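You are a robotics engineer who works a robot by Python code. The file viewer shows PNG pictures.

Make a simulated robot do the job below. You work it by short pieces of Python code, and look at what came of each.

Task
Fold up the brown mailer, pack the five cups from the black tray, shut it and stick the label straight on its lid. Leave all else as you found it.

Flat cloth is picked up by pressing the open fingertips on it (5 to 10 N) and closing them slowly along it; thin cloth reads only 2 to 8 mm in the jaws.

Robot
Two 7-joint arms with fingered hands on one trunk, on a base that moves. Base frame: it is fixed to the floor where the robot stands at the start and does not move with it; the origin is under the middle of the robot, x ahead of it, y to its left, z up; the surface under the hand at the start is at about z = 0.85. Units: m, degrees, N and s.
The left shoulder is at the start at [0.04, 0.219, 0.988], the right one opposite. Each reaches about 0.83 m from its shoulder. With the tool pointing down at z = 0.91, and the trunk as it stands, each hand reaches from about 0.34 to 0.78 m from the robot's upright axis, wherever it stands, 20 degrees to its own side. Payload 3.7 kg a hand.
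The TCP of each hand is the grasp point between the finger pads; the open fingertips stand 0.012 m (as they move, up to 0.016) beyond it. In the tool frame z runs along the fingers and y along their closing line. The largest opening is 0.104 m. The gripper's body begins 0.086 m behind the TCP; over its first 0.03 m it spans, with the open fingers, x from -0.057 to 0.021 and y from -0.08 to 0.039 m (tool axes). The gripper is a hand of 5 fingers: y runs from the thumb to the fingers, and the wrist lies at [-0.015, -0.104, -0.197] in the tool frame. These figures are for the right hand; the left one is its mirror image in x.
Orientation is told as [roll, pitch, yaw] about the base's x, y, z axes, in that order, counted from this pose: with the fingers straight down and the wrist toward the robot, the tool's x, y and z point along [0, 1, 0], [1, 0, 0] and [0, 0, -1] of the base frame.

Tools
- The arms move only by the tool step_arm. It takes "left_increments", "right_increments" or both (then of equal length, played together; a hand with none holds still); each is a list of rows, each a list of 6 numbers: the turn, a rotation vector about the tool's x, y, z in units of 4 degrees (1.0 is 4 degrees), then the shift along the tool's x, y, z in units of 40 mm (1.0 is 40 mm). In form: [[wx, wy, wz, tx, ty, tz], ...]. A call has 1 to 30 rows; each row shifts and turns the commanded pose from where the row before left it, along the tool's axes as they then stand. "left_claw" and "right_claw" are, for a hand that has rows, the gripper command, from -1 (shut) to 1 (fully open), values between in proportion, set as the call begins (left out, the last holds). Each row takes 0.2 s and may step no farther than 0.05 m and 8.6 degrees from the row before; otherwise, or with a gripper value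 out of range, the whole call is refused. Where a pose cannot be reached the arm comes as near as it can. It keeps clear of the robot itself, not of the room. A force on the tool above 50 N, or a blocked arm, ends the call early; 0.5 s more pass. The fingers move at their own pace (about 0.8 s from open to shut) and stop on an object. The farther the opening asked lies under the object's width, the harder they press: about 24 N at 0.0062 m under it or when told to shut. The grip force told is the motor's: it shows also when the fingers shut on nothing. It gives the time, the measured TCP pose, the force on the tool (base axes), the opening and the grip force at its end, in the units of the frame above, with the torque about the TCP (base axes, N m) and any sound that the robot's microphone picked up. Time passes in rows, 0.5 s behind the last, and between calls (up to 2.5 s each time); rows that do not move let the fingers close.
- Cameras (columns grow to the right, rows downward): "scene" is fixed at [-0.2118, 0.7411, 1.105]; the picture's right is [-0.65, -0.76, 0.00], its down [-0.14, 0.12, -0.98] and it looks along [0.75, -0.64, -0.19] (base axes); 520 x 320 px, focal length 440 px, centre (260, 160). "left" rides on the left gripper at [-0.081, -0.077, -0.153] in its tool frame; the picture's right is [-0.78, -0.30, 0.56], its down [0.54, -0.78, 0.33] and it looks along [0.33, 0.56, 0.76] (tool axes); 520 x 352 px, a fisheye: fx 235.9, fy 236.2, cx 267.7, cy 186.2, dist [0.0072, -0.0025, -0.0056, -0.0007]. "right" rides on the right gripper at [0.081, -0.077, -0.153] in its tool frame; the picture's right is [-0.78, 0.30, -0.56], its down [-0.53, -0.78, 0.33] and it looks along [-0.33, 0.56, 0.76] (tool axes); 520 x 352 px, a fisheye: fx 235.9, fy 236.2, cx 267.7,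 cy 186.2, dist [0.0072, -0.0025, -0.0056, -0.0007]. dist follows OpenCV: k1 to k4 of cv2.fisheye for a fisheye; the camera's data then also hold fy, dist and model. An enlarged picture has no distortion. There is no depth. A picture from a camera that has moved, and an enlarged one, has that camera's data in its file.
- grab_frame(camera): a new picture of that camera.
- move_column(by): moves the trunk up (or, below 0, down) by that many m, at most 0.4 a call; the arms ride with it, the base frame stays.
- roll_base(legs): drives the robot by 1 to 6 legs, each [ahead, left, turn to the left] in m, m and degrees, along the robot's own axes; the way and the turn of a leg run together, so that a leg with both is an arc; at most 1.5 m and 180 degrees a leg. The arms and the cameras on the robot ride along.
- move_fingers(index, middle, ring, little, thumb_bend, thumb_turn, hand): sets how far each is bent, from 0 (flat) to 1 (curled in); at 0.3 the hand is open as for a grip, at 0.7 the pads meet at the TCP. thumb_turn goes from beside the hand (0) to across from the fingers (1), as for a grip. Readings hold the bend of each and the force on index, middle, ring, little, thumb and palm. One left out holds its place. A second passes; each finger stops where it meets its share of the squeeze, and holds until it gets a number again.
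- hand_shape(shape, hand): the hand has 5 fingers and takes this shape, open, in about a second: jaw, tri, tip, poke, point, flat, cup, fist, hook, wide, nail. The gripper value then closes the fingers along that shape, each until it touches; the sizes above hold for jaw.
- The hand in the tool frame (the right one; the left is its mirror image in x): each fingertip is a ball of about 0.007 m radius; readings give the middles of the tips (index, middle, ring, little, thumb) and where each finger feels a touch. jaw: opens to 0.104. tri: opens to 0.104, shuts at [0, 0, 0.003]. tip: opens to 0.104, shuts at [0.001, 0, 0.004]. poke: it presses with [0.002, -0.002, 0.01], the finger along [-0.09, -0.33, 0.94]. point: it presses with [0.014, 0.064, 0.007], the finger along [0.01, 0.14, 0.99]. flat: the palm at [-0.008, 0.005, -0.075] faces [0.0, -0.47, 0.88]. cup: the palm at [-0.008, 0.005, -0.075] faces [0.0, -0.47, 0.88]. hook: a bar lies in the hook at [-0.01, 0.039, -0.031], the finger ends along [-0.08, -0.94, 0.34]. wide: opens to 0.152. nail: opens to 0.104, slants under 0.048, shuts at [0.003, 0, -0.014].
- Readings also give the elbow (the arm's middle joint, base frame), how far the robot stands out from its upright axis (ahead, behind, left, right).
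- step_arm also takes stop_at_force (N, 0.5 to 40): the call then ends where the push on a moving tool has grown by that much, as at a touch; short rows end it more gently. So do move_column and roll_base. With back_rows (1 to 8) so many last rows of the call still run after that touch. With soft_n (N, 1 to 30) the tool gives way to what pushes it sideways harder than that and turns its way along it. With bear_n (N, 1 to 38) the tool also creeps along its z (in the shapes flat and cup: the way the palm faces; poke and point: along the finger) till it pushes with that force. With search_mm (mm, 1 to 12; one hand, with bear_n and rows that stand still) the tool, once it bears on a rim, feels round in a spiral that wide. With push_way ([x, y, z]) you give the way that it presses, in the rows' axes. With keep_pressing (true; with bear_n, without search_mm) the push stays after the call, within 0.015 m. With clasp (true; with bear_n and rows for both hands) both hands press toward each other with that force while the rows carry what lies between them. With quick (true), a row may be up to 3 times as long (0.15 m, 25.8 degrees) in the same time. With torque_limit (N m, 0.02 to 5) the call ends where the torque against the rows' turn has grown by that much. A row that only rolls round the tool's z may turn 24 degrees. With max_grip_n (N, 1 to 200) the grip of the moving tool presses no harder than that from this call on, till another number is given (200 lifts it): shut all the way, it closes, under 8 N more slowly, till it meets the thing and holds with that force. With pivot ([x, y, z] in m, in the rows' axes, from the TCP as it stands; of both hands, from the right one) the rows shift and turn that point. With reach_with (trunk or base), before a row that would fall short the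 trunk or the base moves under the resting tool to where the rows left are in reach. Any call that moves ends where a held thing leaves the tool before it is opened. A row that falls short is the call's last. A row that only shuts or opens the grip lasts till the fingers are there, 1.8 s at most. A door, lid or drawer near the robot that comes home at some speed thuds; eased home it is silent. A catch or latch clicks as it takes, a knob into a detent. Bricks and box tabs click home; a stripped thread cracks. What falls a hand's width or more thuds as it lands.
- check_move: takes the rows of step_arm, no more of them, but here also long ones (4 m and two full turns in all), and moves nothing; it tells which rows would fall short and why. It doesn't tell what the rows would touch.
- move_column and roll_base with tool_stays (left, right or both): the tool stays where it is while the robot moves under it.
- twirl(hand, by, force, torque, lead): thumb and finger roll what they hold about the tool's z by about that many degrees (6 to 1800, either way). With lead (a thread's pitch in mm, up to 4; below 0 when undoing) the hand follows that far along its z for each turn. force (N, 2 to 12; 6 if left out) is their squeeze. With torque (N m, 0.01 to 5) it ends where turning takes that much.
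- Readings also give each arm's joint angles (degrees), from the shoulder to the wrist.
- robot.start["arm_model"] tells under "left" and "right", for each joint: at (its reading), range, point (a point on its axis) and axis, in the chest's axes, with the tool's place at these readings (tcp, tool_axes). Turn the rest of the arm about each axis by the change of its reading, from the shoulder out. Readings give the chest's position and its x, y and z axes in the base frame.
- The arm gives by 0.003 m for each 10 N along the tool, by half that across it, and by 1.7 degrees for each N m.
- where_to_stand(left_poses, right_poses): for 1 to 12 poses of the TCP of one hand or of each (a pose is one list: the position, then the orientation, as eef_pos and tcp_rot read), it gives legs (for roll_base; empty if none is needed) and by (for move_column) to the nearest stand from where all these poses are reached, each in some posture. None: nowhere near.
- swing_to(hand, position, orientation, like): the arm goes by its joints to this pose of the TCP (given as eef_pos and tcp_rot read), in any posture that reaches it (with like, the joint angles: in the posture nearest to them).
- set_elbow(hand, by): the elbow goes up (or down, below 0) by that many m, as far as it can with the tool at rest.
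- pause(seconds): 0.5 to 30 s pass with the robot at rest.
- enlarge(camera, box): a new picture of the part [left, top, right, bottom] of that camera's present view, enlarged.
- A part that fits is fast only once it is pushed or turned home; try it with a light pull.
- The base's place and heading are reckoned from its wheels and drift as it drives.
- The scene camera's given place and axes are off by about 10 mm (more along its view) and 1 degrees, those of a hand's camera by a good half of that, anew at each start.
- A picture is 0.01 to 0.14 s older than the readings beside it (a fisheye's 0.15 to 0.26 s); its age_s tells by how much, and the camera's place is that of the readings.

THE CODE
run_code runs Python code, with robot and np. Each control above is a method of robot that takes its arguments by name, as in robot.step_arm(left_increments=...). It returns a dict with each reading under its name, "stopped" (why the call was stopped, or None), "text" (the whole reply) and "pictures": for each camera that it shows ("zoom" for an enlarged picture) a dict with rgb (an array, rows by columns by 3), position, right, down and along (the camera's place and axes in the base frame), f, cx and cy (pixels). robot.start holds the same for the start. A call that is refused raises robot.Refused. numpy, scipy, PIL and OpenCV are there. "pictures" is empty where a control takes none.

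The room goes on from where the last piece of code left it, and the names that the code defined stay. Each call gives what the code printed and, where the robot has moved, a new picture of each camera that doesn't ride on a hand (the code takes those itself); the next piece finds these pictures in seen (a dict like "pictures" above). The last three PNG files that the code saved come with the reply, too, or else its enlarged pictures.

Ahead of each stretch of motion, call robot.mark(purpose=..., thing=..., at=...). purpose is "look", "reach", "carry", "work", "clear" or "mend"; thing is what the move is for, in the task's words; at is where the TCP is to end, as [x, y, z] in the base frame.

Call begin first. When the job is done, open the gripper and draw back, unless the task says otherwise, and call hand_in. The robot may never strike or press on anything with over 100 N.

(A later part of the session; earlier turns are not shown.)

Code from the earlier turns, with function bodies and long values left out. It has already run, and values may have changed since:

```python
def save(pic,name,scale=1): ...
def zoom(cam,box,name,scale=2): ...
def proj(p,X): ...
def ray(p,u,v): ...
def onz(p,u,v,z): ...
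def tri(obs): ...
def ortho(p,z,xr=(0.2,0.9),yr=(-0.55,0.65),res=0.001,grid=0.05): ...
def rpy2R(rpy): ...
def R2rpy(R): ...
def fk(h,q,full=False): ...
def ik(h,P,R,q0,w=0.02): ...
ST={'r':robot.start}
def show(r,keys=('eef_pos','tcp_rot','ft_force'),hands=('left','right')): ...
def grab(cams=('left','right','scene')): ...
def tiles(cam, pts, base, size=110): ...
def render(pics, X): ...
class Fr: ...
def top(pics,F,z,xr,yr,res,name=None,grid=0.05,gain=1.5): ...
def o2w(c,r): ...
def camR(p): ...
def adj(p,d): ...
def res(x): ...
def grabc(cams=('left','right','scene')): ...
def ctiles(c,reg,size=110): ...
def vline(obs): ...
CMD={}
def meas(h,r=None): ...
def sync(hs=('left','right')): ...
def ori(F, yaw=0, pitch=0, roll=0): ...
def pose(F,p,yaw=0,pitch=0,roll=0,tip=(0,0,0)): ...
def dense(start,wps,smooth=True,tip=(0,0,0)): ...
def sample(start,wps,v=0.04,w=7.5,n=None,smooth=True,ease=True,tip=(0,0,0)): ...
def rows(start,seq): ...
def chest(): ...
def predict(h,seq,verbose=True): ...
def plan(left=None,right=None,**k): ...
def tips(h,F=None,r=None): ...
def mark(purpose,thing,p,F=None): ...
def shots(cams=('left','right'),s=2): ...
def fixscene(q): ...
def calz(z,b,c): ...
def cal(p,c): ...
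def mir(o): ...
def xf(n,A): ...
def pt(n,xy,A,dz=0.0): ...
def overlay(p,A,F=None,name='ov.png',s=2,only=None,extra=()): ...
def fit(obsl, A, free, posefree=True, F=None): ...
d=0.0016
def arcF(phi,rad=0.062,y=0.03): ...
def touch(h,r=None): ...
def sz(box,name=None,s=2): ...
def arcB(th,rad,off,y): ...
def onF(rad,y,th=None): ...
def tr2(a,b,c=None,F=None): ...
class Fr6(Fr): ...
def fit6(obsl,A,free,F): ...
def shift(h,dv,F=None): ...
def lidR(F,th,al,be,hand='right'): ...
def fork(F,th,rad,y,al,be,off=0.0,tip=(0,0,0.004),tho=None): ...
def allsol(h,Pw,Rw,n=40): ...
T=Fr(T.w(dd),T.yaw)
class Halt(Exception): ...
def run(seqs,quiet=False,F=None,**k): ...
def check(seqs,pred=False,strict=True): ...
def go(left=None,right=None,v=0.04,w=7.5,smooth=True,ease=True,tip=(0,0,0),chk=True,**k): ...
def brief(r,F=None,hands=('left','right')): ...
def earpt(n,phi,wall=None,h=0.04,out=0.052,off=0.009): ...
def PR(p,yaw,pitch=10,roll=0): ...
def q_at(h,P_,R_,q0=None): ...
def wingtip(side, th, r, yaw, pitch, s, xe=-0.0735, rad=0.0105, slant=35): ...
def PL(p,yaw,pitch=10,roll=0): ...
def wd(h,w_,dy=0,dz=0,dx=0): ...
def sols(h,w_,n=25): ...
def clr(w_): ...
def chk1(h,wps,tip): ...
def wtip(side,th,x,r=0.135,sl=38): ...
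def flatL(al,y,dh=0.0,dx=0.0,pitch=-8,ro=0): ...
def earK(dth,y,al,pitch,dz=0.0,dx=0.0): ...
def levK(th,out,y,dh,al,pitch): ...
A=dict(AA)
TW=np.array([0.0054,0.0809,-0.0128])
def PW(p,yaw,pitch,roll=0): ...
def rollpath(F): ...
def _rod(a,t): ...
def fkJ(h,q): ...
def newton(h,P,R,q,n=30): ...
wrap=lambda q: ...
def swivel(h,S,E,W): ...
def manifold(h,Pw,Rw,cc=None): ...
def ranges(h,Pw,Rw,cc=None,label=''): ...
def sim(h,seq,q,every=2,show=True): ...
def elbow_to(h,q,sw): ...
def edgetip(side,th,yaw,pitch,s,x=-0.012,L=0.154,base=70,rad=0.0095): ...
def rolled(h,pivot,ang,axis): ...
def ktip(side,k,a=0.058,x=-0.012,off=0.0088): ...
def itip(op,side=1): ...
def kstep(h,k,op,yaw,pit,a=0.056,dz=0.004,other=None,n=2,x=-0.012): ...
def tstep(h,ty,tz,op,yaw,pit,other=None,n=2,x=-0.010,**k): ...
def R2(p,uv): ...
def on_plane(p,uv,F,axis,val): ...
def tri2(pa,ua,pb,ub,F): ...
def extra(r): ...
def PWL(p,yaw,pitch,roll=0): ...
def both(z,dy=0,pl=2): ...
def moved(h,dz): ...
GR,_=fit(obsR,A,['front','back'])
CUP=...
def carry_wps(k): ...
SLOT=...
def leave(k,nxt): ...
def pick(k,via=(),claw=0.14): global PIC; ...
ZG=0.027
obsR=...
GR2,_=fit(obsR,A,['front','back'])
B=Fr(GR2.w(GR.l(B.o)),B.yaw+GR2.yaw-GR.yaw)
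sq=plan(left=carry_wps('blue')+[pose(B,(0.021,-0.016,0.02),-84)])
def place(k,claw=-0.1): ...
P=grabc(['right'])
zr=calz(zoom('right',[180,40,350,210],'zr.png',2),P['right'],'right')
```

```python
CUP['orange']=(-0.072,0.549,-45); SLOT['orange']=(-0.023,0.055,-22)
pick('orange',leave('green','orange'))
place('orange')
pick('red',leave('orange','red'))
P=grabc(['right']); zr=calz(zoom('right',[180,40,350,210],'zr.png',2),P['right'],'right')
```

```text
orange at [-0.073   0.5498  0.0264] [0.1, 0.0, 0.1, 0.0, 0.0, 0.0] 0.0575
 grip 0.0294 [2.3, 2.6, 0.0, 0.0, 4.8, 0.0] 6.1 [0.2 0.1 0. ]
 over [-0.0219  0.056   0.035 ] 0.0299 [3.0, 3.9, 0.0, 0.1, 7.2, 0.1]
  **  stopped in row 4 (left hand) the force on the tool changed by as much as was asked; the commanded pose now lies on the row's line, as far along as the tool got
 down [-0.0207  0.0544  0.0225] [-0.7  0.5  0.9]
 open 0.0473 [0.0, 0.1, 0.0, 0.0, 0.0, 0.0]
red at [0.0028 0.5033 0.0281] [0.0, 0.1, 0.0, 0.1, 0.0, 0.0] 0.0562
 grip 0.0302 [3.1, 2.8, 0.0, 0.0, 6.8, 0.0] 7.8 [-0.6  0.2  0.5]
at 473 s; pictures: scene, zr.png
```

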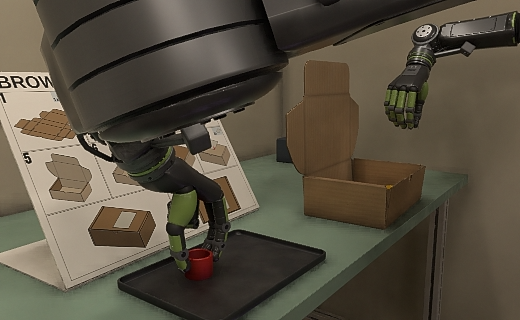

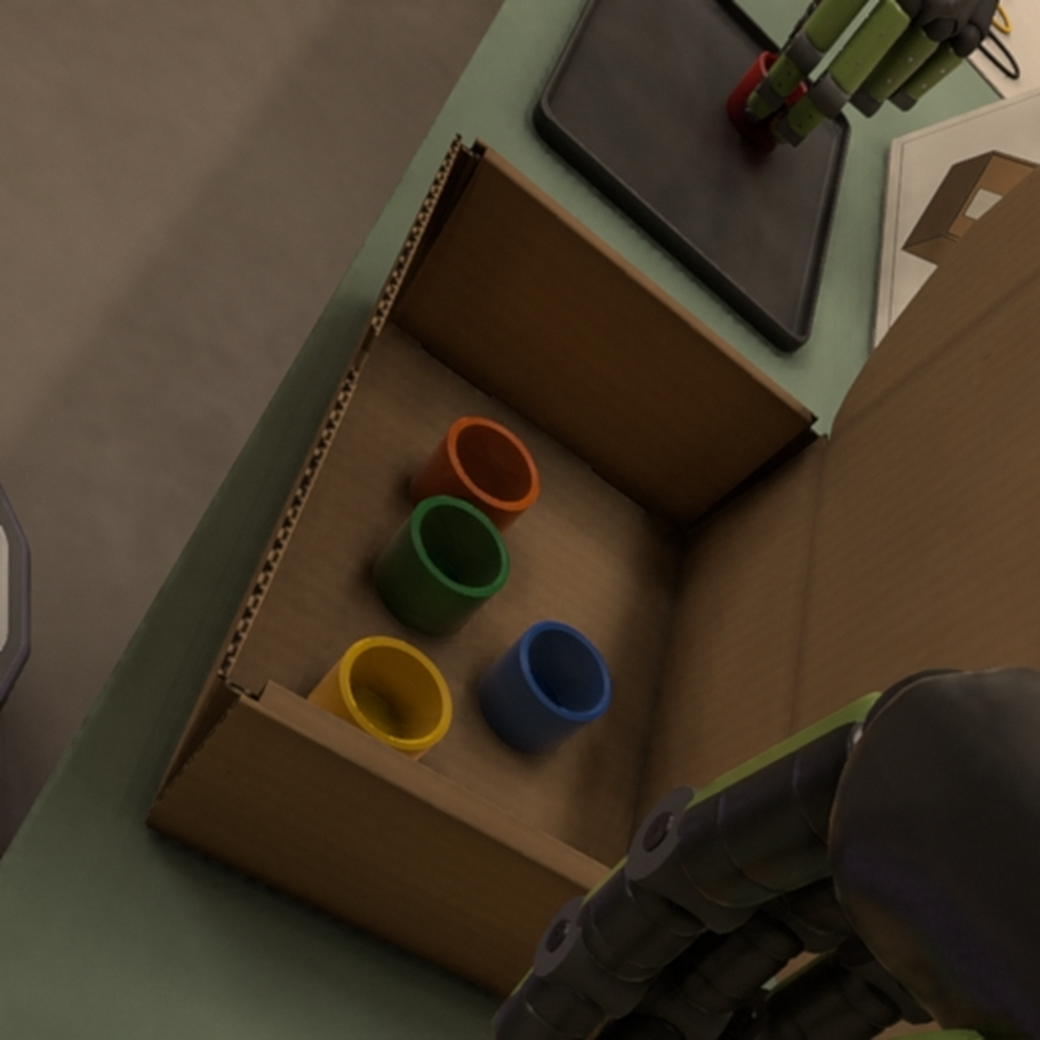

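```python
SLOT['red']=(0.021,0.050,-90)
place('red')
sx,sy,syw=SLOT['red']
r=go(left=[pose(B,(sx,sy,0.07),syw),pose(B,(-0.01,sy+0.02,0.16),-80)],F=B)
P=grabc(); zr=calz(zoom('right',[180,40,350,210],'zr.png',2),P['right'],'right'); overlay(P['right'],A,name='ov2.png'); overlay(P['left'],A,name='ov.png')
```

```text
over [0.0216 0.0491 0.0363] 0.0286 [4.1, 4.3, 0.1, 0.0, 7.6, 0.1]
  **  stopped in row 4 (left hand) the force on the tool changed by as much as was asked; the commanded pose now lies on the row's line, as far along as the tool got
 down [0.0204 0.0497 0.0242] [ 0.1 -0.1  0.5]
 open 0.0459 [0.0, 0.0, 0.0, 0.0, 0.1, 0.0]
t 480.9 stopped: None
  left tcp [-0.0109  0.0708  0.1611] ypr [-79.7   0.3   0.1] F [-0.5  0.4  0. ] ff [0.0, 0.0, 0.0, 0.0, 0.0, 0.0] open 0.046 err [-0.9  0.8  1.1] elbow [-0.113  0.524  0.339]
  right tcp [-0.0234 -0.2208  0.1501] ypr [82.  -0.2  0.1] F [-0.2 -0.  -0.4] ff [0.1, 0.0, 0.1, 0.0, 0.1, 0.1] open 0.0222 err [ 0.1 -0.1  0.1] elbow [-0.327 -0.236  0.373]
at 481 s; pictures: scene, zr.png, ov2.png, ov.png
```

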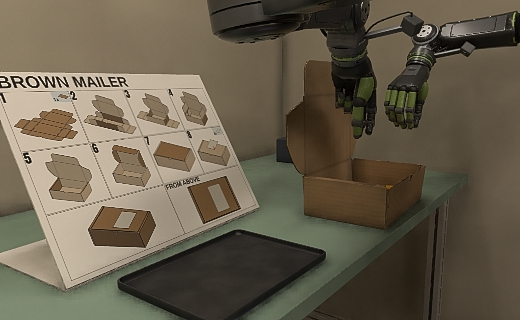

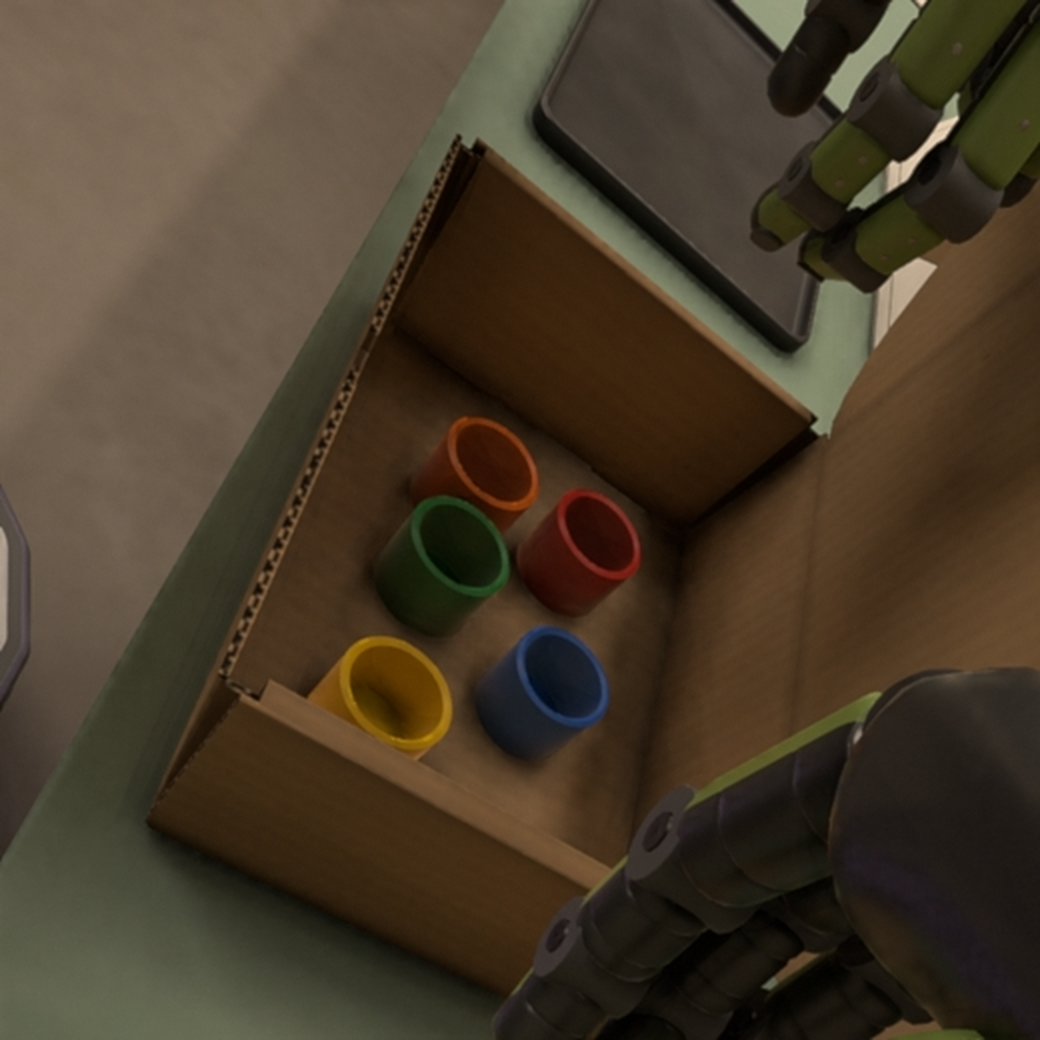

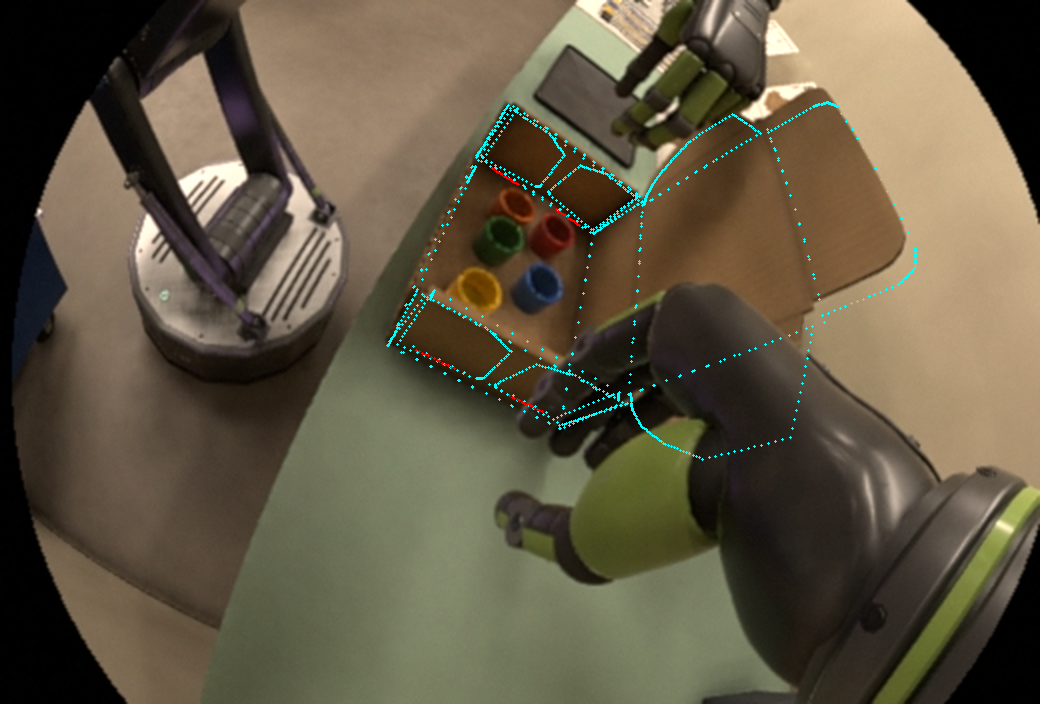

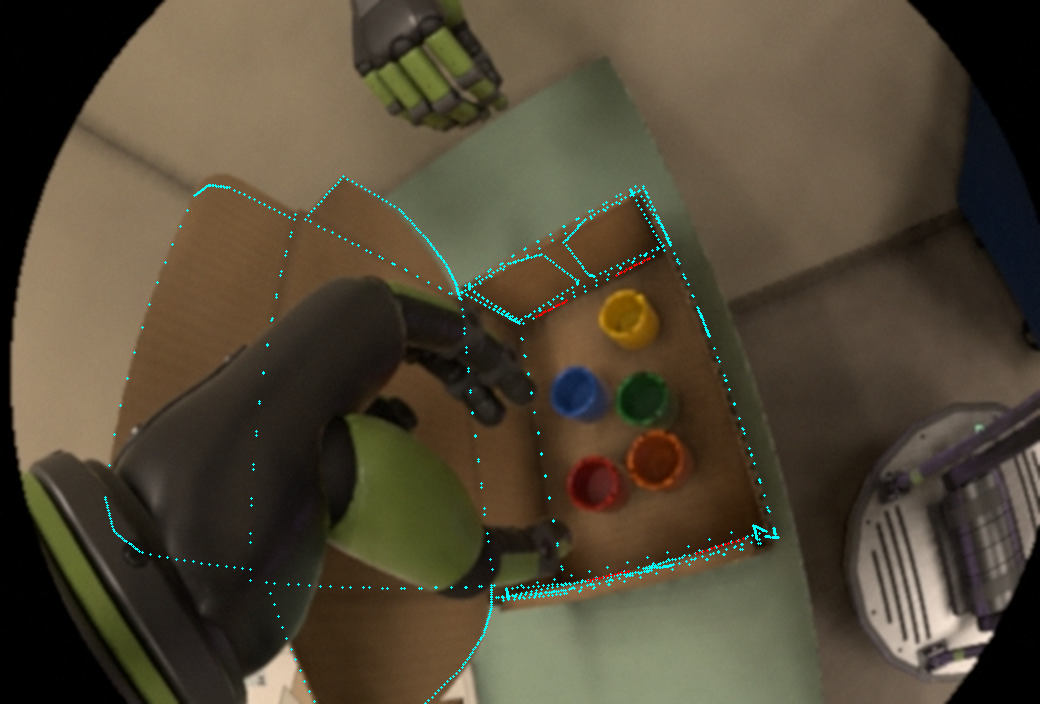

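```python
B=Fr(B.w([0,0.004,0]),B.yaw); A.update(lid=1.5,dustR=0,dustL=0,tuck=0)
def flap(side,phi,s=0.10,w=0.05,off=0.0088,AA=None):
    AA=dict(AA or A); n='dustL' if side>0 else 'dustR'; AA[n]=phi
    return pt(n,(0.1505+s,side*(0.111+w)),AA,-off)
def tuckpt(a,y,AA=None,dz=0): return pt('tuck',(0.3025+a,y),AA or A,dz)
print(flap(-1,0),flap(-1,90),flap(-1,172),tuckpt(0.037,-0.02),tuckpt(0.068,0))
g=tuckpt(0.037,-0.015)
def anchorL(back): 
    P_,R_=pose(B,g,0,3,-28); return P_-R_[:,2]*back,R_
Wl=[pose(B,(0.0,0.08,0.27),-50,0,-10),pose(B,g+[-0.03,0.04,0.075],-10,0,-25),anchorL(0.06),anchorL(0.0)]
Wr=[PW((0.07,-0.225,0.165),45,0,45),PW(flap(-1,0,w=0.09,off=0.018),22,0,70),PW(flap(-1,0,off=0.014),22,0,70)]
arc=[PW(flap(-1,ph),yw,0,70) for ph,yw in [(0,22),(20,22),(45,20),(70,18),(95,14),(120,10),(145,5),(172,0)]]
ql=np.array(ST['r']['left_joint angles']); qr=np.array(ST['r']['right_joint angles'])
sl=sample(CMD['left'],Wl); sim('left',sl,ql,3)
s1=sample(CMD['right'],Wr,tip=TW); q1=sim('right',s1,qr,3); s2=sample(s1[-1],arc,tip=TW,v=0.02); sim('right',s2,q1,2)
print(robot.check_move(left_increments=rows(CMD['left'],sl))['text'].split('\n')[0][:250])
print(robot.check_move(right_increments=rows(CMD['right'],s1+s2)[:30])['text'].split('\n')[0][:250],len(s1+s2))
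```

```text
[ 0.1006 -0.161   0.1738] [ 0.0419 -0.1198  0.1781] [ 0.0762 -0.0627  0.1756] [ 0.0983 -0.02    0.2632] [0.1006 0.     0.2941]
0 [ 84.   3. -83.  92.  77. -60.  14.] elb [-0.108  0.529  0.345] wr [-0.059  0.241  0.376] sw -81  
3 [ 92.   5. -78.  96.  77. -67.  40.] elb [-0.108  0.54   0.389] wr [-0.072  0.255  0.451] sw -82  
6 [ 97.   3. -75.  93.  72. -72.  64.] elb [-0.109  0.526  0.416] wr [-0.079  0.245  0.493] sw -83  
9 [100.  -5. -75.  81.  66. -75.  83.] elb [-0.112  0.486  0.433] wr [-0.063  0.208  0.513] sw -84  
12 [ 95. -12. -80.  69.  59. -71.  95.] elb [-0.114  0.444  0.402] wr [-0.034  0.166  0.453] sw -84  
13 [ 93. -14. -81.  68.  57. -70.  96.] elb [-0.115  0.436  0.395] wr [-0.036  0.156  0.438] sw -85  
0 [ 93.  83. -99.  75. 130. -87. -90.] elb [-0.313 -0.237  0.373] wr [-0.024 -0.279  0.345] sw -95  
3 [  88.   70. -102.   44.  139. -100.  -86.] elb [-0.245 -0.21   0.366] wr [ 0.014 -0.34   0.32 ] sw -102  
5 [  79.   46. -103.   -8.  146. -123.  -92.] elb [-0.178 -0.16   0.339] wr [ 0.029 -0.366  0.304] sw -109 BAD [4, 6] e 0.003
6 [  76.   46. -109.   -9.  156. -125.  -85.] elb [-0.176 -0.158  0.334] wr [ 0.026 -0.367  0.295] sw -117 BAD [4, 6] e 0.015
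7 [  70.   48. -140.   -9.  193. -127.  -77.] elb [-0.18  -0.16   0.326] wr [ 0.018 -0.371  0.278] sw -150 BAD [4, 5, 6] e 0.029
8 [  70.   52. -178.   -9.  234. -128.  -68.] elb [-0.183 -0.163  0.33 ] wr [ 0.011 -0.38   0.286] sw 169 BAD [3, 4, 5, 6] e 0.040
9 [  69.   53. -184.   -9.  246. -128.  -60.] elb [-0.186 -0.165  0.327] wr [ 0.005 -0.384  0.28 ] sw 161 BAD [3, 4, 5, 6] e 0.043
10 [  67.   53. -183.   -9.  252. -127.  -52.] elb [-0.188 -0.165  0.319] wr [ 0.001 -0.384  0.266] sw 161 BAD [3, 4, 5, 6] e 0.040
11 [  64.   52. -180.   -9.  258. -124.  -44.] elb [-0.188 -0.163  0.31 ] wr [-0.    -0.38   0.248] sw 161 BAD [3, 4, 5, 6] e 0.029
12 [  61.   51. -178.   -9.  263. -121.  -36.] elb [-0.188 -0.16   0.3  ] wr [ 0.001 -0.373  0.228] sw 162 BAD [3, 4, 5, 6] e 0.011
13 [  92.   47. -193.   34.  248. -111.  -57.] elb [-0.165 -0.15   0.361] wr [-0.    -0.347  0.219] sw 168 BAD [3, 5] 
14 [  98.   46. -196.   44.  245. -108.  -62.] elb [-0.16  -0.145  0.384] wr [-0.004 -0.331  0.219] sw 169 BAD [3, 5] 
0 [ 100.   46. -198.   48.  244. -107.  -64.] elb [-0.162 -0.147  0.393] wr [-0.014 -0.332  0.22 ] sw 169 BAD [3, 5] 
1 [ 105.   47. -201.   55.  242. -106.  -68.] elb [-0.167 -0.15   0.41 ] wr [-0.034 -0.33   0.222] sw 170 BAD [3, 5] 
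2 [ 110.   47. -205.   64.  241. -103.  -72.] elb [-0.172 -0.15   0.431] wr [-0.056 -0.322  0.223] sw 170 BAD [3, 5] 
3 [ 115.   46. -208.   72.  240. -100.  -76.] elb [-0.176 -0.149  0.448] wr [-0.075 -0.309  0.224] sw 171 BAD [3, 5] 
4 [ 119.   45. -210.   80.  241.  -96.  -80.] elb [-0.179 -0.146  0.464] wr [-0.092 -0.292  0.224] sw 171 BAD [3, 5] 
5 [ 122.   44. -211.   87.  243.  -92.  -82.] elb [-0.18  -0.142  0.477] wr [-0.106 -0.272  0.224] sw 172 BAD [3, 5] 
6 [ 124.   43. -212.   93.  246.  -89.  -85.] elb [-0.181 -0.137  0.487] wr [-0.116 -0.251  0.224] sw 173 BAD [3, 5] 
7 [ 126.   42. -212.   98.  249.  -85.  -87.] elb [-0.181 -0.133  0.494] wr [-0.123 -0.23   0.224] sw 174 BAD [3, 5] 
8 [ 127.   41. -210.  102.  253.  -82.  -89.] elb [-0.181 -0.129  0.5  ] wr [-0.127 -0.21   0.223] sw 175 BAD [3, 5] 
9 [ 127.   40. -209.  105.  257.  -79.  -90.] elb [-0.18  -0.126  0.503] wr [-0.126 -0.191  0.222] sw 177 BAD [3, 5] 
10 [ 127.   40. -208.  106.  259.  -77.  -90.] elb [-0.179 -0.125  0.504] wr [-0.125 -0.184  0.222] sw 178 BAD [3, 5] 
every row is in reach
right hand would fall short: row 7, 8, 9, 10, 11, 21 (row 7: joint 5, 6 at its end (1 is at the shoulder); short by 0.004 m and 7.0 degrees; another posture of the arm reaches the last pose; with reach_with the robot looks for a place from which the  26
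at 481 s; pictures: scene
```

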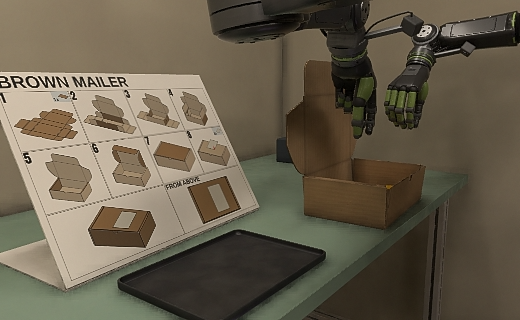

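```python
def flap_path(side,y0,ro,pit=0):
    Pz=PW if side<0 else PWL; m=-side
    pre=[Pz(flap(side,0,w=0.09,off=0.02),m*y0,pit,m*ro),Pz(flap(side,0,off=0.017),m*y0,pit,m*ro)]
    arc=[Pz(flap(side,ph,off=of),m*yw,pit,m*ro) for ph,yw,of in [(0,y0,0.012),(20,y0,0.0095),(45,y0+4,0.0088),(70,y0+6,0.0088),(95,y0+6,0.0088),(120,y0+4,0.0088),(145,y0*0.5+2,0.0088),(172,0,0.0088)]]
    return pre,arc
for y0,ro in [(5,45),(0,55),(10,35)]:
    pre,arc=flap_path(-1,y0,ro)
    Wr=[PW((0.06,-0.205,0.16),40,0,15)]+pre
    s1=sample(CMD['right'],Wr,tip=TW); s2=sample(s1[-1],arc,tip=TW,v=0.02)
    print('--',y0,ro); q1=sim('right',s1,qr,4); sim('right',s2,q1,5)
    print(robot.check_move(right_increments=rows(CMD['right'],s1+s2)[:30])['text'].split('\n')[0][:250],len(s1+s2))
```

```text
-- 5 45
0 [ 94.  85. -99.  78. 129. -84. -89.] elb [-0.323 -0.239  0.373] wr [-0.033 -0.275  0.347] sw -94  
4 [  93.   84. -100.   69.  133.  -78.  -70.] elb [-0.32  -0.238  0.372] wr [-0.039 -0.314  0.336] sw -96  
8 [  91.   85. -102.   69.  140.  -70.  -49.] elb [-0.324 -0.239  0.37 ] wr [-0.047 -0.321  0.317] sw -99  
12 [  88.   88. -104.   76.  151.  -58.  -29.] elb [-0.342 -0.243  0.368] wr [-0.064 -0.303  0.293] sw -102  
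14 [  88.   91. -104.   88.  148.  -49.  -21.] elb [-0.357 -0.245  0.368] wr [-0.074 -0.259  0.291] sw -101  
0 [  88.   93. -103.   90.  147.  -50.  -21.] elb [-0.367 -0.246  0.369] wr [-0.084 -0.26   0.292] sw -101  
5 [  87.  101. -102.  106.  142.  -47.  -18.] elb [-0.411 -0.246  0.371] wr [-0.129 -0.217  0.296] sw -100  
9 [ 83.  97. -99. 117. 126. -28.   6.] elb [-0.392 -0.247  0.373] wr [-0.127 -0.149  0.294] sw -100  
every row is in reach 25
-- 0 55
0 [ 94.  85. -99.  78. 129. -84. -89.] elb [-0.322 -0.239  0.373] wr [-0.032 -0.275  0.347] sw -94  
4 [  93.   84. -100.   69.  133.  -78.  -69.] elb [-0.319 -0.238  0.372] wr [-0.038 -0.314  0.336] sw -96  
8 [  90.   85. -102.   67.  143.  -71.  -51.] elb [-0.322 -0.239  0.369] wr [-0.048 -0.326  0.31 ] sw -100  
12 [  85.   87. -105.   73.  160.  -61.  -35.] elb [-0.337 -0.242  0.366] wr [-0.068 -0.317  0.275] sw -105  
15 [  85.   92. -105.   88.  162.  -47.  -26.] elb [-0.361 -0.245  0.367] wr [-0.087 -0.262  0.264] sw -105  
0 [  85.   93. -105.   90.  162.  -47.  -26.] elb [-0.371 -0.246  0.368] wr [-0.097 -0.263  0.265] sw -105  
5 [  83.  101. -104.  105.  157.  -44.  -25.] elb [-0.415 -0.246  0.373] wr [-0.141 -0.225  0.269] sw -104  
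9 [  81.   97. -103.  112.  152.  -28.  -15.] elb [-0.388 -0.247  0.371] wr [-0.126 -0.167  0.267] sw -104  
every row is in reach 26
-- 10 35
0 [ 94.  85. -99.  78. 129. -84. -89.] elb [-0.323 -0.239  0.373] wr [-0.033 -0.275  0.347] sw -94  
4 [  93.   85. -100.   70.  133.  -78.  -69.] elb [-0.322 -0.239  0.372] wr [-0.041 -0.314  0.336] sw -96  
8 [  91.   85. -102.   71.  138.  -68.  -44.] elb [-0.326 -0.24   0.37 ] wr [-0.046 -0.312  0.323] sw -98  
12 [  91.   90. -102.   89.  136.  -52.  -20.] elb [-0.352 -0.244  0.37 ] wr [-0.063 -0.251  0.315] sw -97  
0 [  91.   92. -102.   91.  135.  -52.  -19.] elb [-0.362 -0.245  0.369] wr [-0.074 -0.252  0.315] sw -97  
5 [  91.  100. -101.  108.  130.  -49.  -14.] elb [-0.406 -0.246  0.369] wr [-0.12  -0.204  0.319] sw -96  
9 [ 86.  97. -98. 121. 102. -32.  26.] elb [-0.391 -0.247  0.372] wr [-0.129 -0.126  0.317] sw -96  
every row is in reach 23
at 481 s; pictures: scene
```

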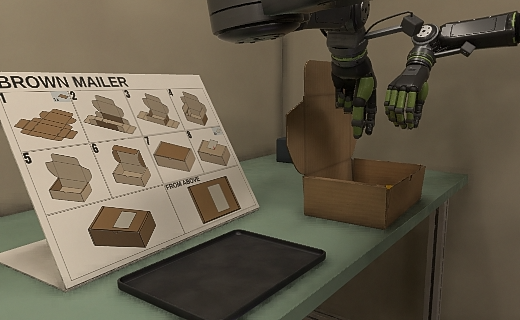

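```python
r=robot.hand_shape(shape='wide',hand='left'); ST['r']=r
pre,arc=flap_path(-1,5,45)
Wr=[PW((0.06,-0.208,0.16),40,0,15),pre[0]]
mark('reach','lid of the brown mailer',g)
sq=plan(left=Wl,right=Wr,tip={'right':TW})
r=run(sq,F=B,left_claw=0.05/0.076-1,right_claw=1.0,max_grip_n=200)
print(tips('left')); print(tips('right'))
P=grabc(); overlay(P['right'],A,name='ov2.png'); overlay(P['left'],A,name='ov.png')
```

```text
t 485.1 stopped: None
  left tcp [ 0.0972 -0.0161  0.2632] ypr [  0.4   3.1 -27.7] F [ 0.5 -0.1  0.1] ff [0.0, 0.0, 0.0, 0.1, 0.0, 0.1] open 0.0504 err [-1.1 -1.1 -0. ] elbow [-0.122  0.442  0.429]
  right tcp [ 0.0306 -0.2033  0.1597] ypr [ 4.9  0.1 45.3] F [ 0.3  0.6 -0.4] ff [0.1, 0.0, 0.0, 0.0, 0.1, 0.1] open 0.1516 err [-0.1 -0.5 -0.4] elbow [-0.349 -0.242  0.365]
[[ 0.129  -0.0233  0.2607]
 [ 0.1283 -0.0086  0.253 ]
 [ 0.1292  0.009   0.2494]
 [ 0.1309  0.0267  0.2525]
 [ 0.0641 -0.0172  0.2623]]
[[ 0.1131 -0.2024  0.1733]
 [ 0.1145 -0.2142  0.1612]
 [ 0.1173 -0.2273  0.151 ]
 [ 0.1112 -0.2537  0.1533]
 [-0.0519 -0.221   0.17  ]]
at 485 s; pictures: scene, ov2.png, ov.png
```

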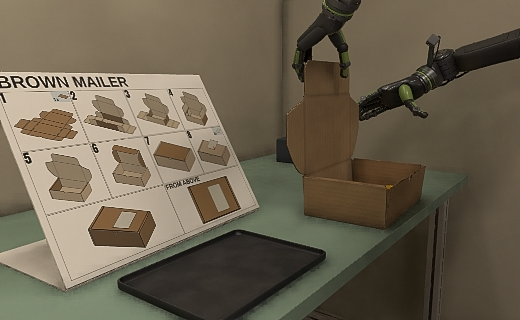

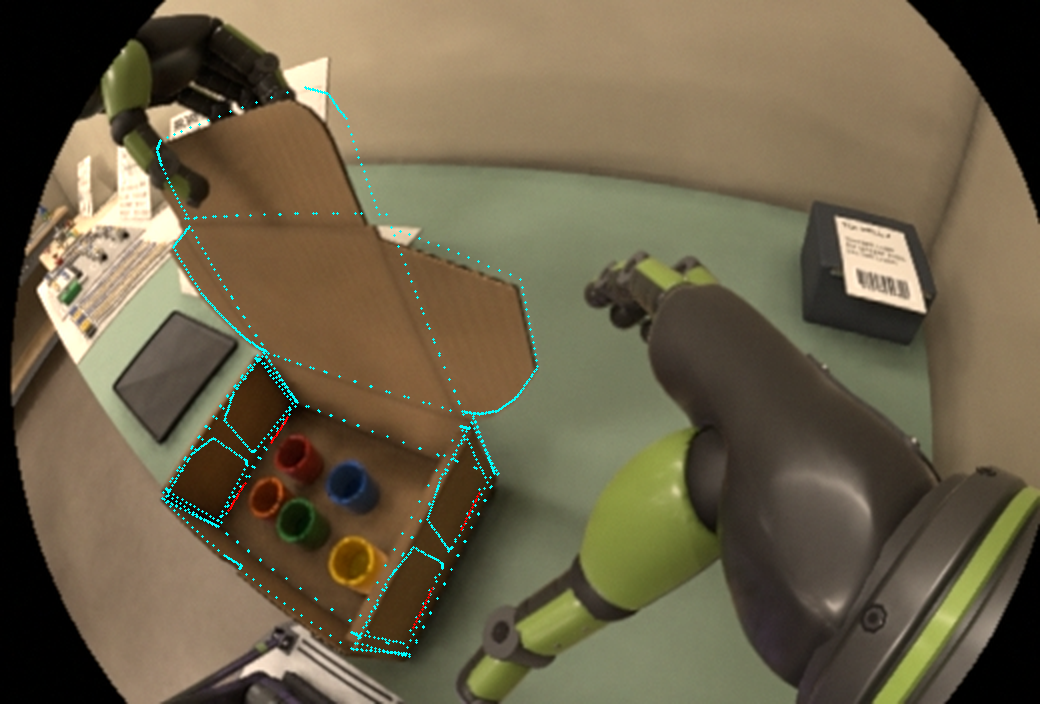

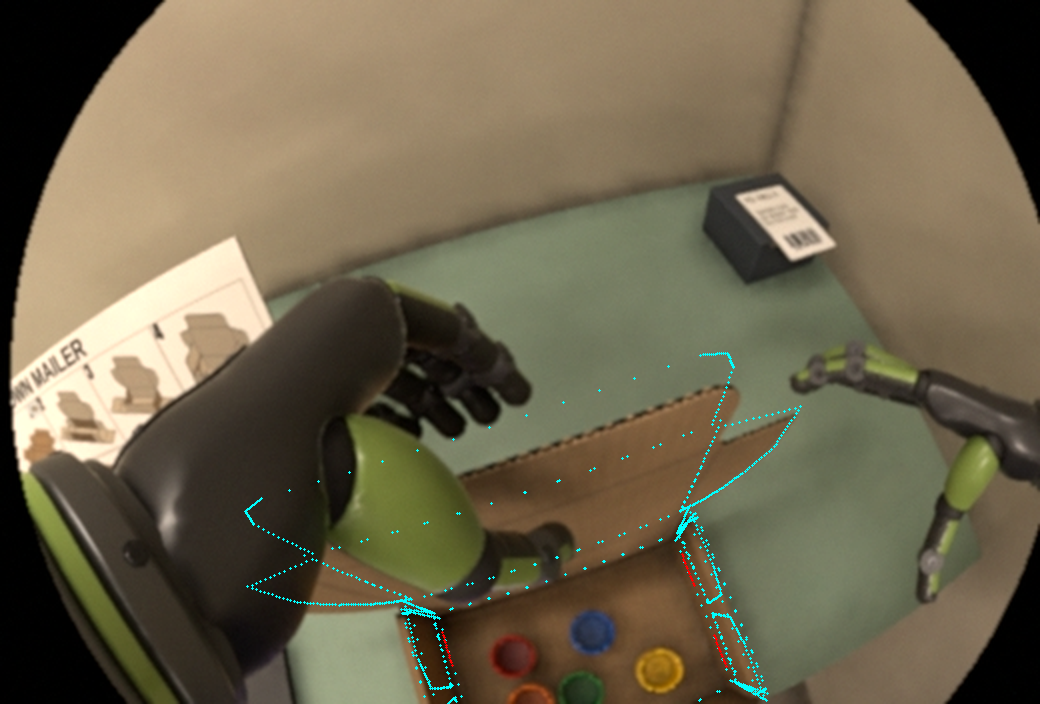

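```python
Rp,L=P['right'],P['left']
obs=[(Rp,(517,287),'dustR',(0.273,-0.1755),0),(Rp,(536,366),'dustR',(0.217,-0.1755),0),(Rp,(372,227),'lid',(0.3025,-0.106),0),(Rp,(410,657),'outR',(-0.0785,-0.1212),0),(Rp,(497,480),'outR',(0.0785,-0.1212),0),(Rp,(166,497),'front',(-0.151,0.1187),0),
(L,(722,443),'lid',(0.3025,-0.111),0),(L,(790,418),'dustR',(0.273,-0.1755),0),(L,(403,612),'back',(0.1505,0.1187),0),(L,(688,520),'back',(0.1505,-0.1187),0)]
G,AA=fit(obs,A,['lid'])
B=G; A.update(AA)
g=tuckpt(0.037,-0.015); print(g,B.l(CMD['left'][0]))
mark('work','lid of the brown mailer',g)
r=run(plan(left=[pose(B,g,0,0,-28)],n=3,ease=False),F=B,left_claw=-1.0,quiet=True)
r=robot.step_arm(left_increments=[[0]*6]*2); ST['r']=r
r=go(left=[shift('left',[0,0,-0.004])],F=B,v=0.002)
print(touch('left'))
P=grabc(); overlay(P['right'],A,name='ov2.png')
```

```text
origin in T [-0.0361  0.0666  0.002 ] yaw in T 4.32 {'lid': 2.9} res [2.5 3.7 3.4 3.3 4.3 8.2 5.  7.9 4.2 6.6]
[ 0.0936 -0.015   0.2635] [ 0.102  -0.017   0.2632]
t 488.2 stopped: None
  left tcp [ 0.0938 -0.0156  0.2635] ypr [  0.1  -0.1 -28. ] F [ 0.7 -2.   6. ] ff [14.2, 4.8, 3.1, 1.0, 23.0, 0.0] open 0.0 err [ 0.2 -0.6  4. ] elbow [-0.124  0.444  0.435]
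  right tcp [ 0.0325 -0.2048  0.1595] ypr [ 4.4  0.1 45.2] F [ 0.2 -0.6  0.4] ff [0.0, 0.0, 0.0, 0.0, 0.1, 0.1] open 0.1516 err [-0.5 -0.5 -0.6] elbow [-0.349 -0.24   0.369]
[[0.0932, -0.0225, 0.2621], [0.0909, -0.007, 0.2555], [0.0906, 0.0085, 0.2506], [0.0897, 0.0286, 0.2548], [0.0893, -0.0173, 0.2611]]
at 488 s; pictures: scene, ov2.png
```

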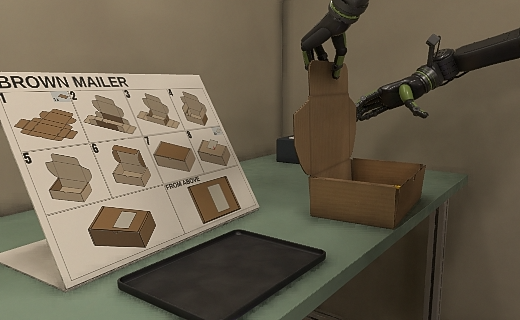

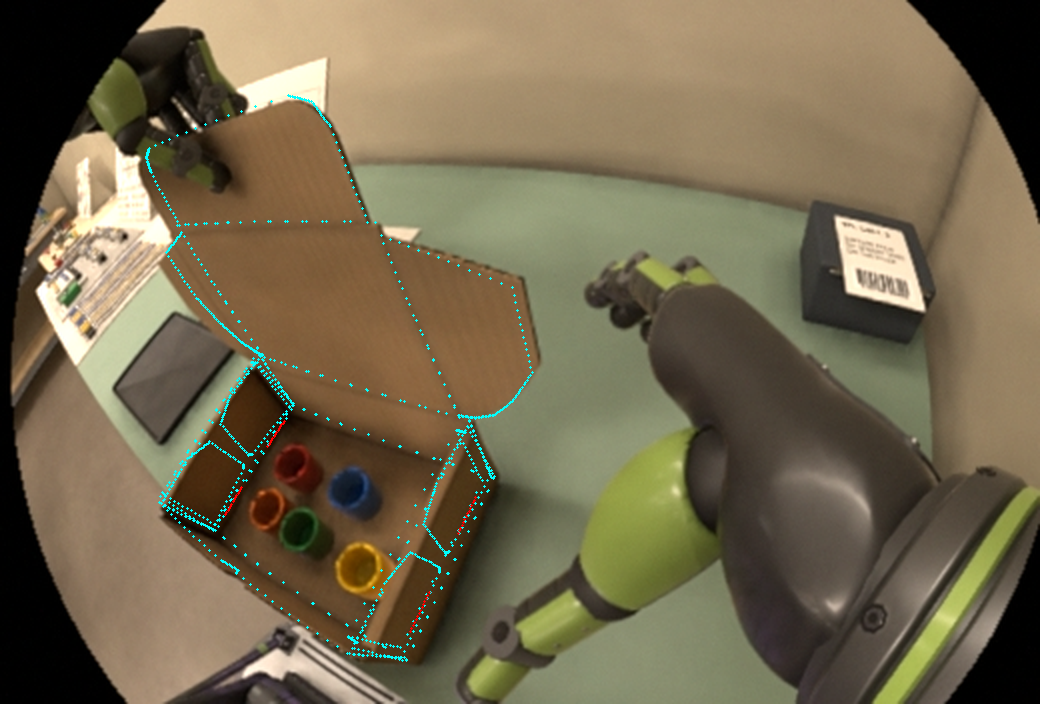

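```python
Rp=P['right']
obs=[(Rp,(523,278),'dustR',(0.273,-0.1755),0),(Rp,(540,358),'dustR',(0.217,-0.1755),0),(Rp,(376,225),'lid',(0.3025,-0.106),0),(Rp,(419,664),'outR',(-0.0785,-0.1212),0),(Rp,(497,480),'outR',(0.0785,-0.1212),0),(Rp,(163,515),'front',(-0.151,0.1187),0),(Rp,(162,258),'dustL',(0.273,0.1755),0),(Rp,(254,364),'back',(0.1505,0.1187),0),(Rp,(472,420),'back',(0.1505,-0.1187),0)]
G,AA=fit(obs,A,['lid'])
B=G; A.update(AA)
print('pinch vs model',B.l(meas('left')[0]),tuckpt(0.037,-0.015))
pre,arc=flap_path(-1,5,45)
mark('work','right side flap of the lid',B.l(arc[-1][0]))
r=go(right=pre[1:]+arc[:4],tip=TW,F=B,v=0.018)
print(touch('right'))
P=grabc(); overlay(P['right'],dict(A,dustR=70),name='ov2.png'); overlay(P['left'],dict(A,dustR=70),name='ov.png')
```

```text
origin in T [-0.0395  0.0598  0.002 ] yaw in T 6.78 {'lid': 1.5} res [0.1 4.  3.9 0.9 3.2 3.9 1.2 1.7 0.9]
pinch vs model [ 0.0972 -0.0132  0.2635] [ 0.0984 -0.015   0.2632]
t 490.1 stopped: None
  left tcp [ 0.0972 -0.0126  0.2631] ypr [ -2.6   0.  -27.8] F [-1.   2.2  4.7] ff [12.5, 4.0, 3.9, 3.3, 24.9, 0.0] open 0.0 err [0.1 0.1 3.6] elbow [-0.12   0.445  0.433]
  right tcp [-0.0319 -0.1479  0.1648] ypr [10.3  0.1 45.2] F [ 0.5 -3.  -0.9] ff [3.3, 0.0, 0.0, 0.0, 0.0, 0.1] open 0.1517 err [ 0.5 -1.2 -0. ] elbow [-0.399 -0.244  0.375]
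[[0.0478, -0.1354, 0.1796], None, None, None, None]
at 490 s; pictures: scene, ov2.png, ov.png
```

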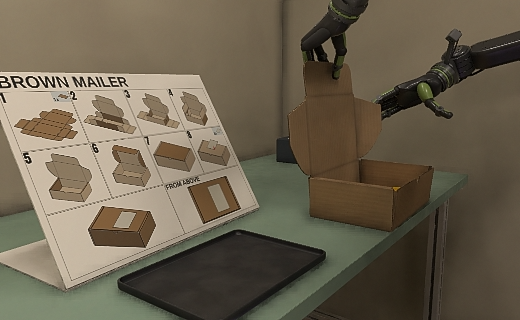

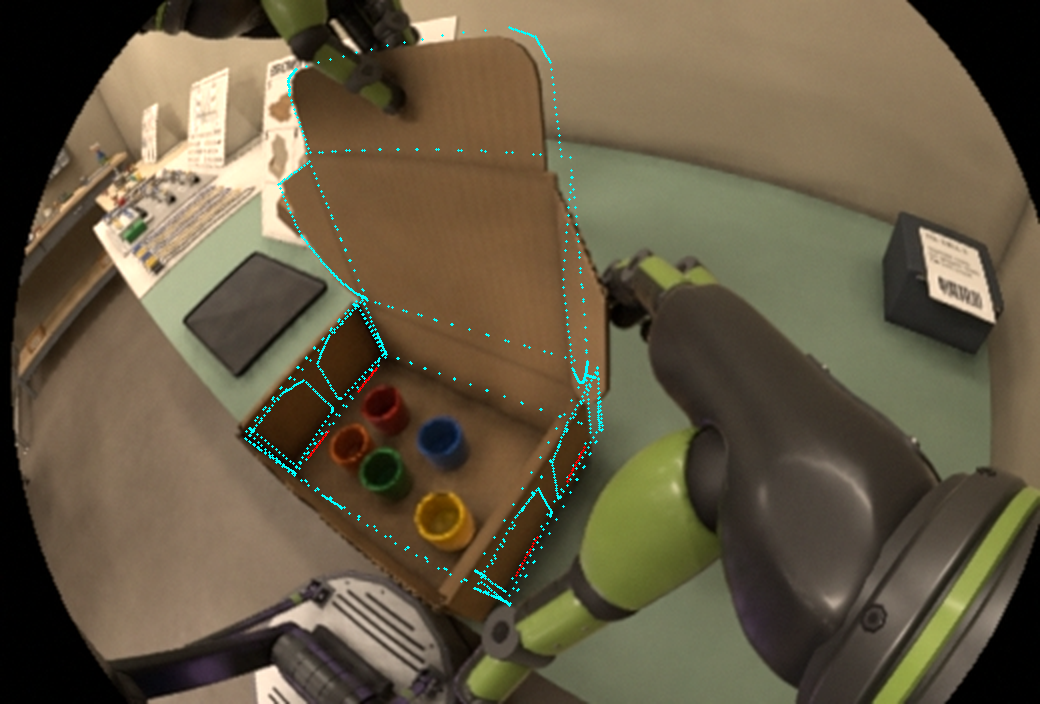

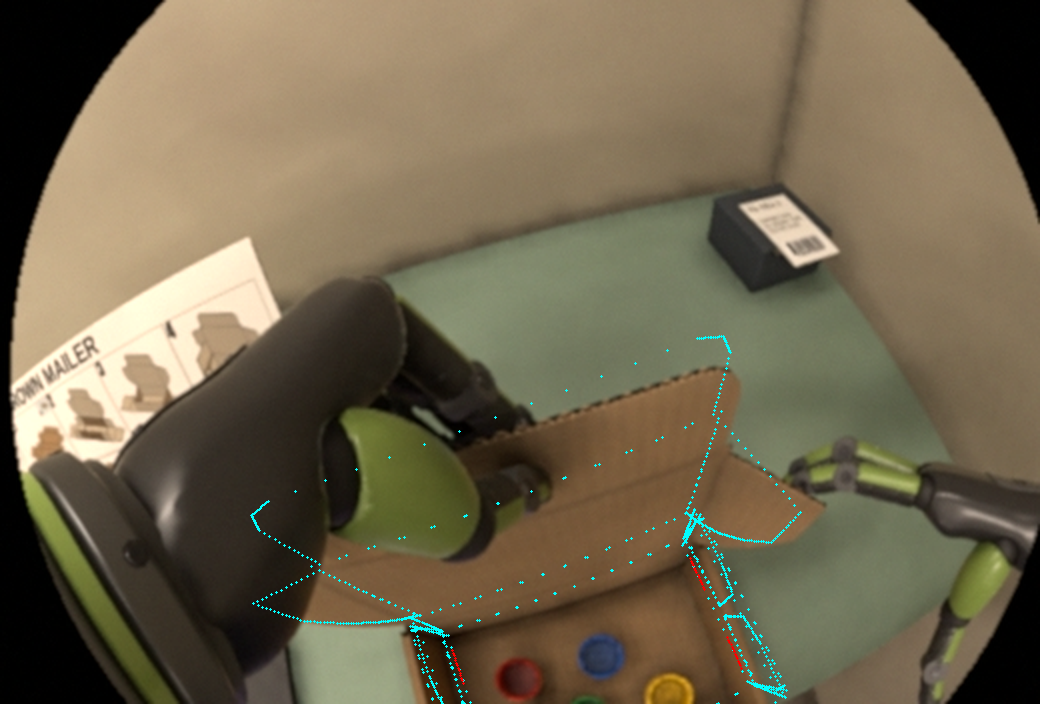

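```python
P=grabc(); Rp,L=P['right'],P['left']
zr=calz(zoom('right',[105,10,335,325],'zr.png',2),Rp,'right')
zl=calz(zoom('left',[190,165,430,352],'zl.png',2),L,'left')
```

```text
at 490 s; pictures: zr.png, zl.png
```

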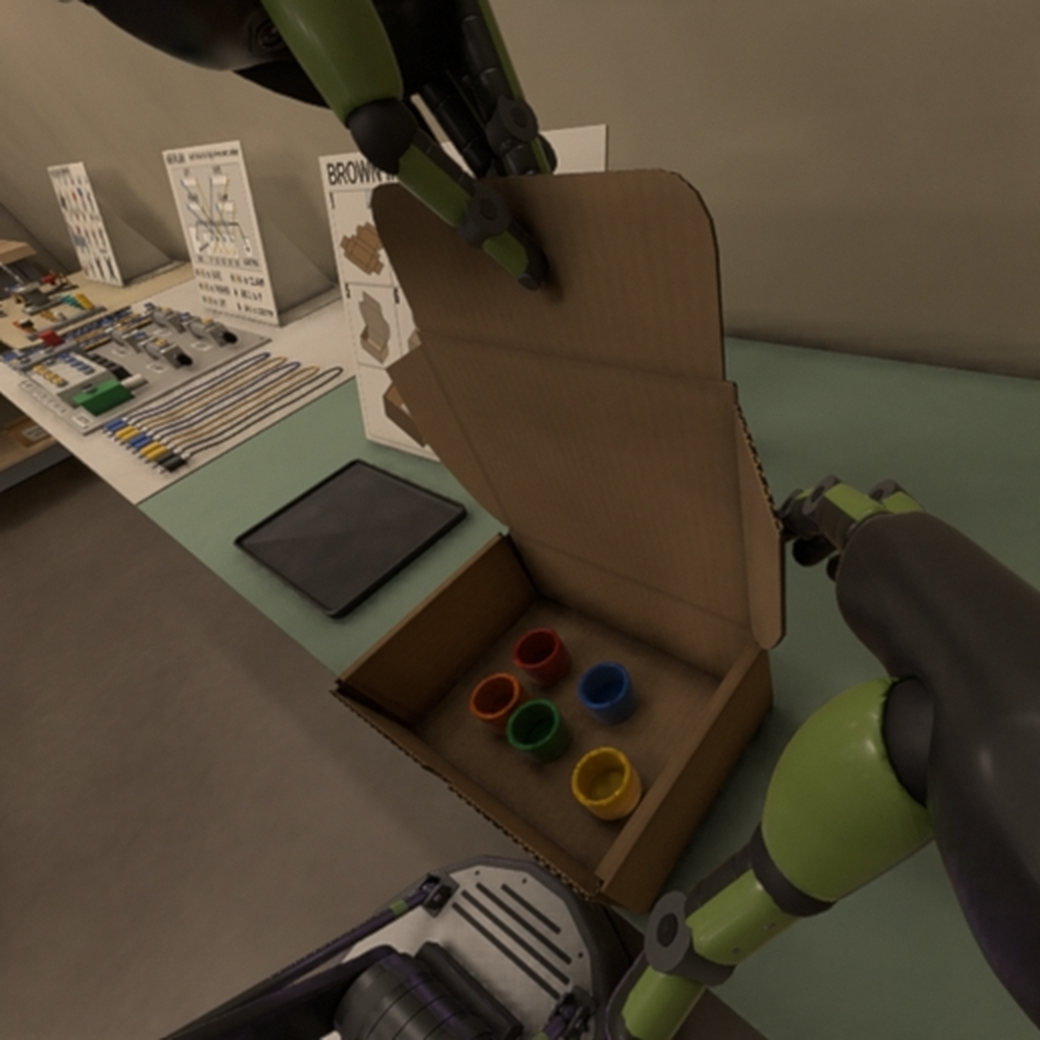

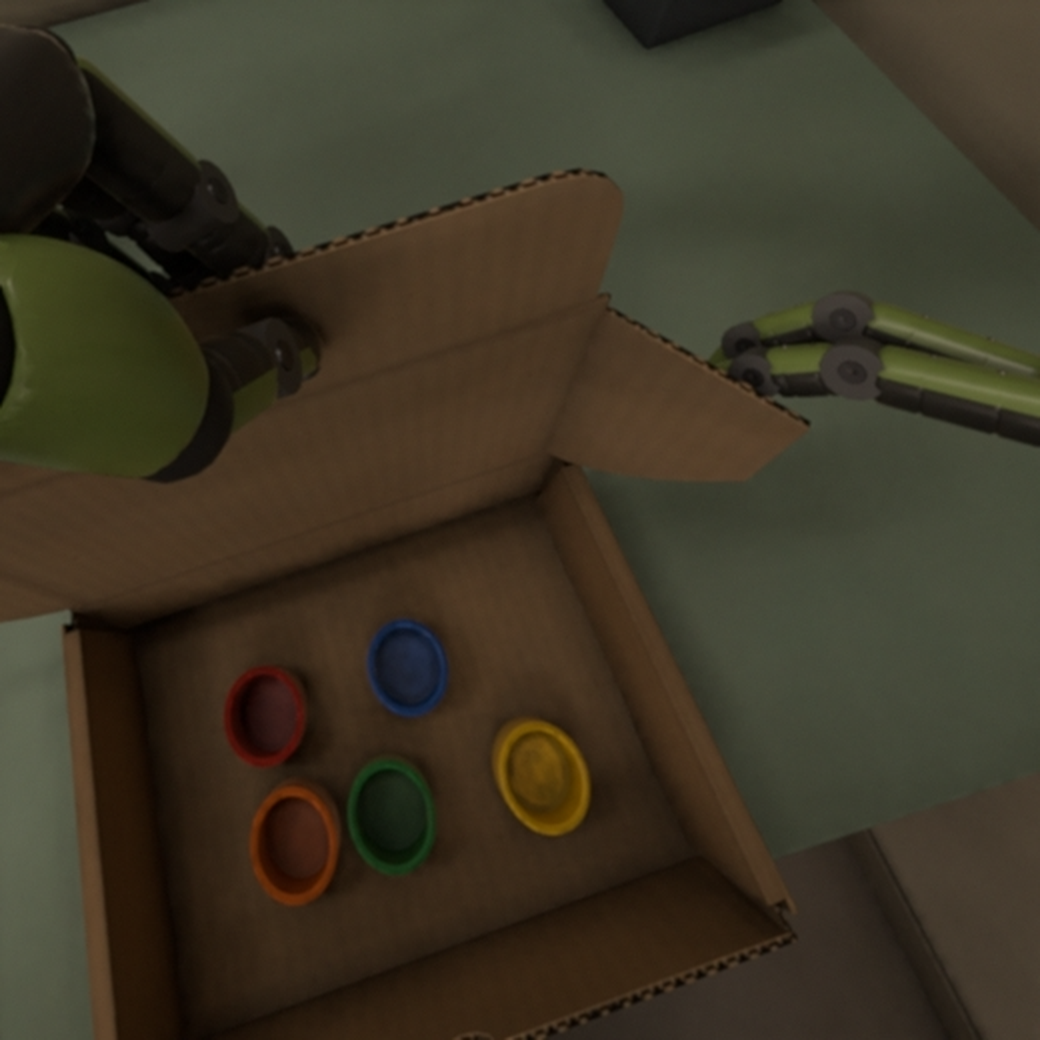

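```python
obs=[(zr,(332,691),'front',(-0.151,0.1187),0),(zr,(597,900),'front',(-0.151,-0.1187),0),(zr,(501,534),'outL',(0.0785,0.1955),0),(zr,(773,708),'outR',(0.0785,-0.1212),0),(zr,(735,382),'lid',(0.3025,-0.111),0),(zr,(387,367),'dustL',(0.273,0.1755),0),(zr,(782,636),'dustR',(0.217,-0.1755),0),(zr,(668,170),'tuck',(0.3705,-0.087),0),
(zl,(795,937),'front',(-0.151,-0.1187),0),(zl,(66,628),'outL',(0.0785,0.1955),0),(zl,(607,296),'lid',(0.3025,-0.111),0),(zl,(809,424),'dustR',(0.273,-0.1755),0),(zl,(750,480),'dustR',(0.217,-0.1755),0),(zl,(582,171),'tuck',(0.3705,-0.087),0),(zl,(538,497),'base',(0.0756,-0.113),d),(zl,(700,856),'base',(-0.0756,-0.113),d)]
G6,AA=fit6(obs,dict(A,dustR=55),['lid','dustR','tuck','back'],B)
G,AA2=fit(obs,dict(A,dustR=55),['lid','dustR','tuck'])
print(G.l(meas('left')[0]),G.l(B.w(tips('right')[0])),flap(-1,AA2['dustR'],AA=AA2))
```

```text
origin in T [-0.0523  0.0679 -0.0014] ypr in T [ 2.  -0.6  0.5] {'lid': 3.3, 'dustR': 47.4, 'tuck': -1.7, 'back': 81.2} res [2.3 4.7 2.1 5.7 3.1 0.8 2.4 2.6 1.9 5.7 4.1 1.3 1.9 1.4 2.4 1.3]
origin in T [-0.0526  0.0668  0.002 ] yaw in T 2.04 {'lid': -0.4, 'dustR': 47.3, 'tuck': -0.2} res [3.  6.  2.2 6.3 1.1 1.7 3.4 3.7 3.7 5.8 5.  3.3 2.4 2.3 3.9 1.2]
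[ 0.1108 -0.012   0.2631] [ 0.0752 -0.143   0.1791] [ 0.0645 -0.1514  0.1775]
at 490 s; pictures: none, as the robot has not moved
```

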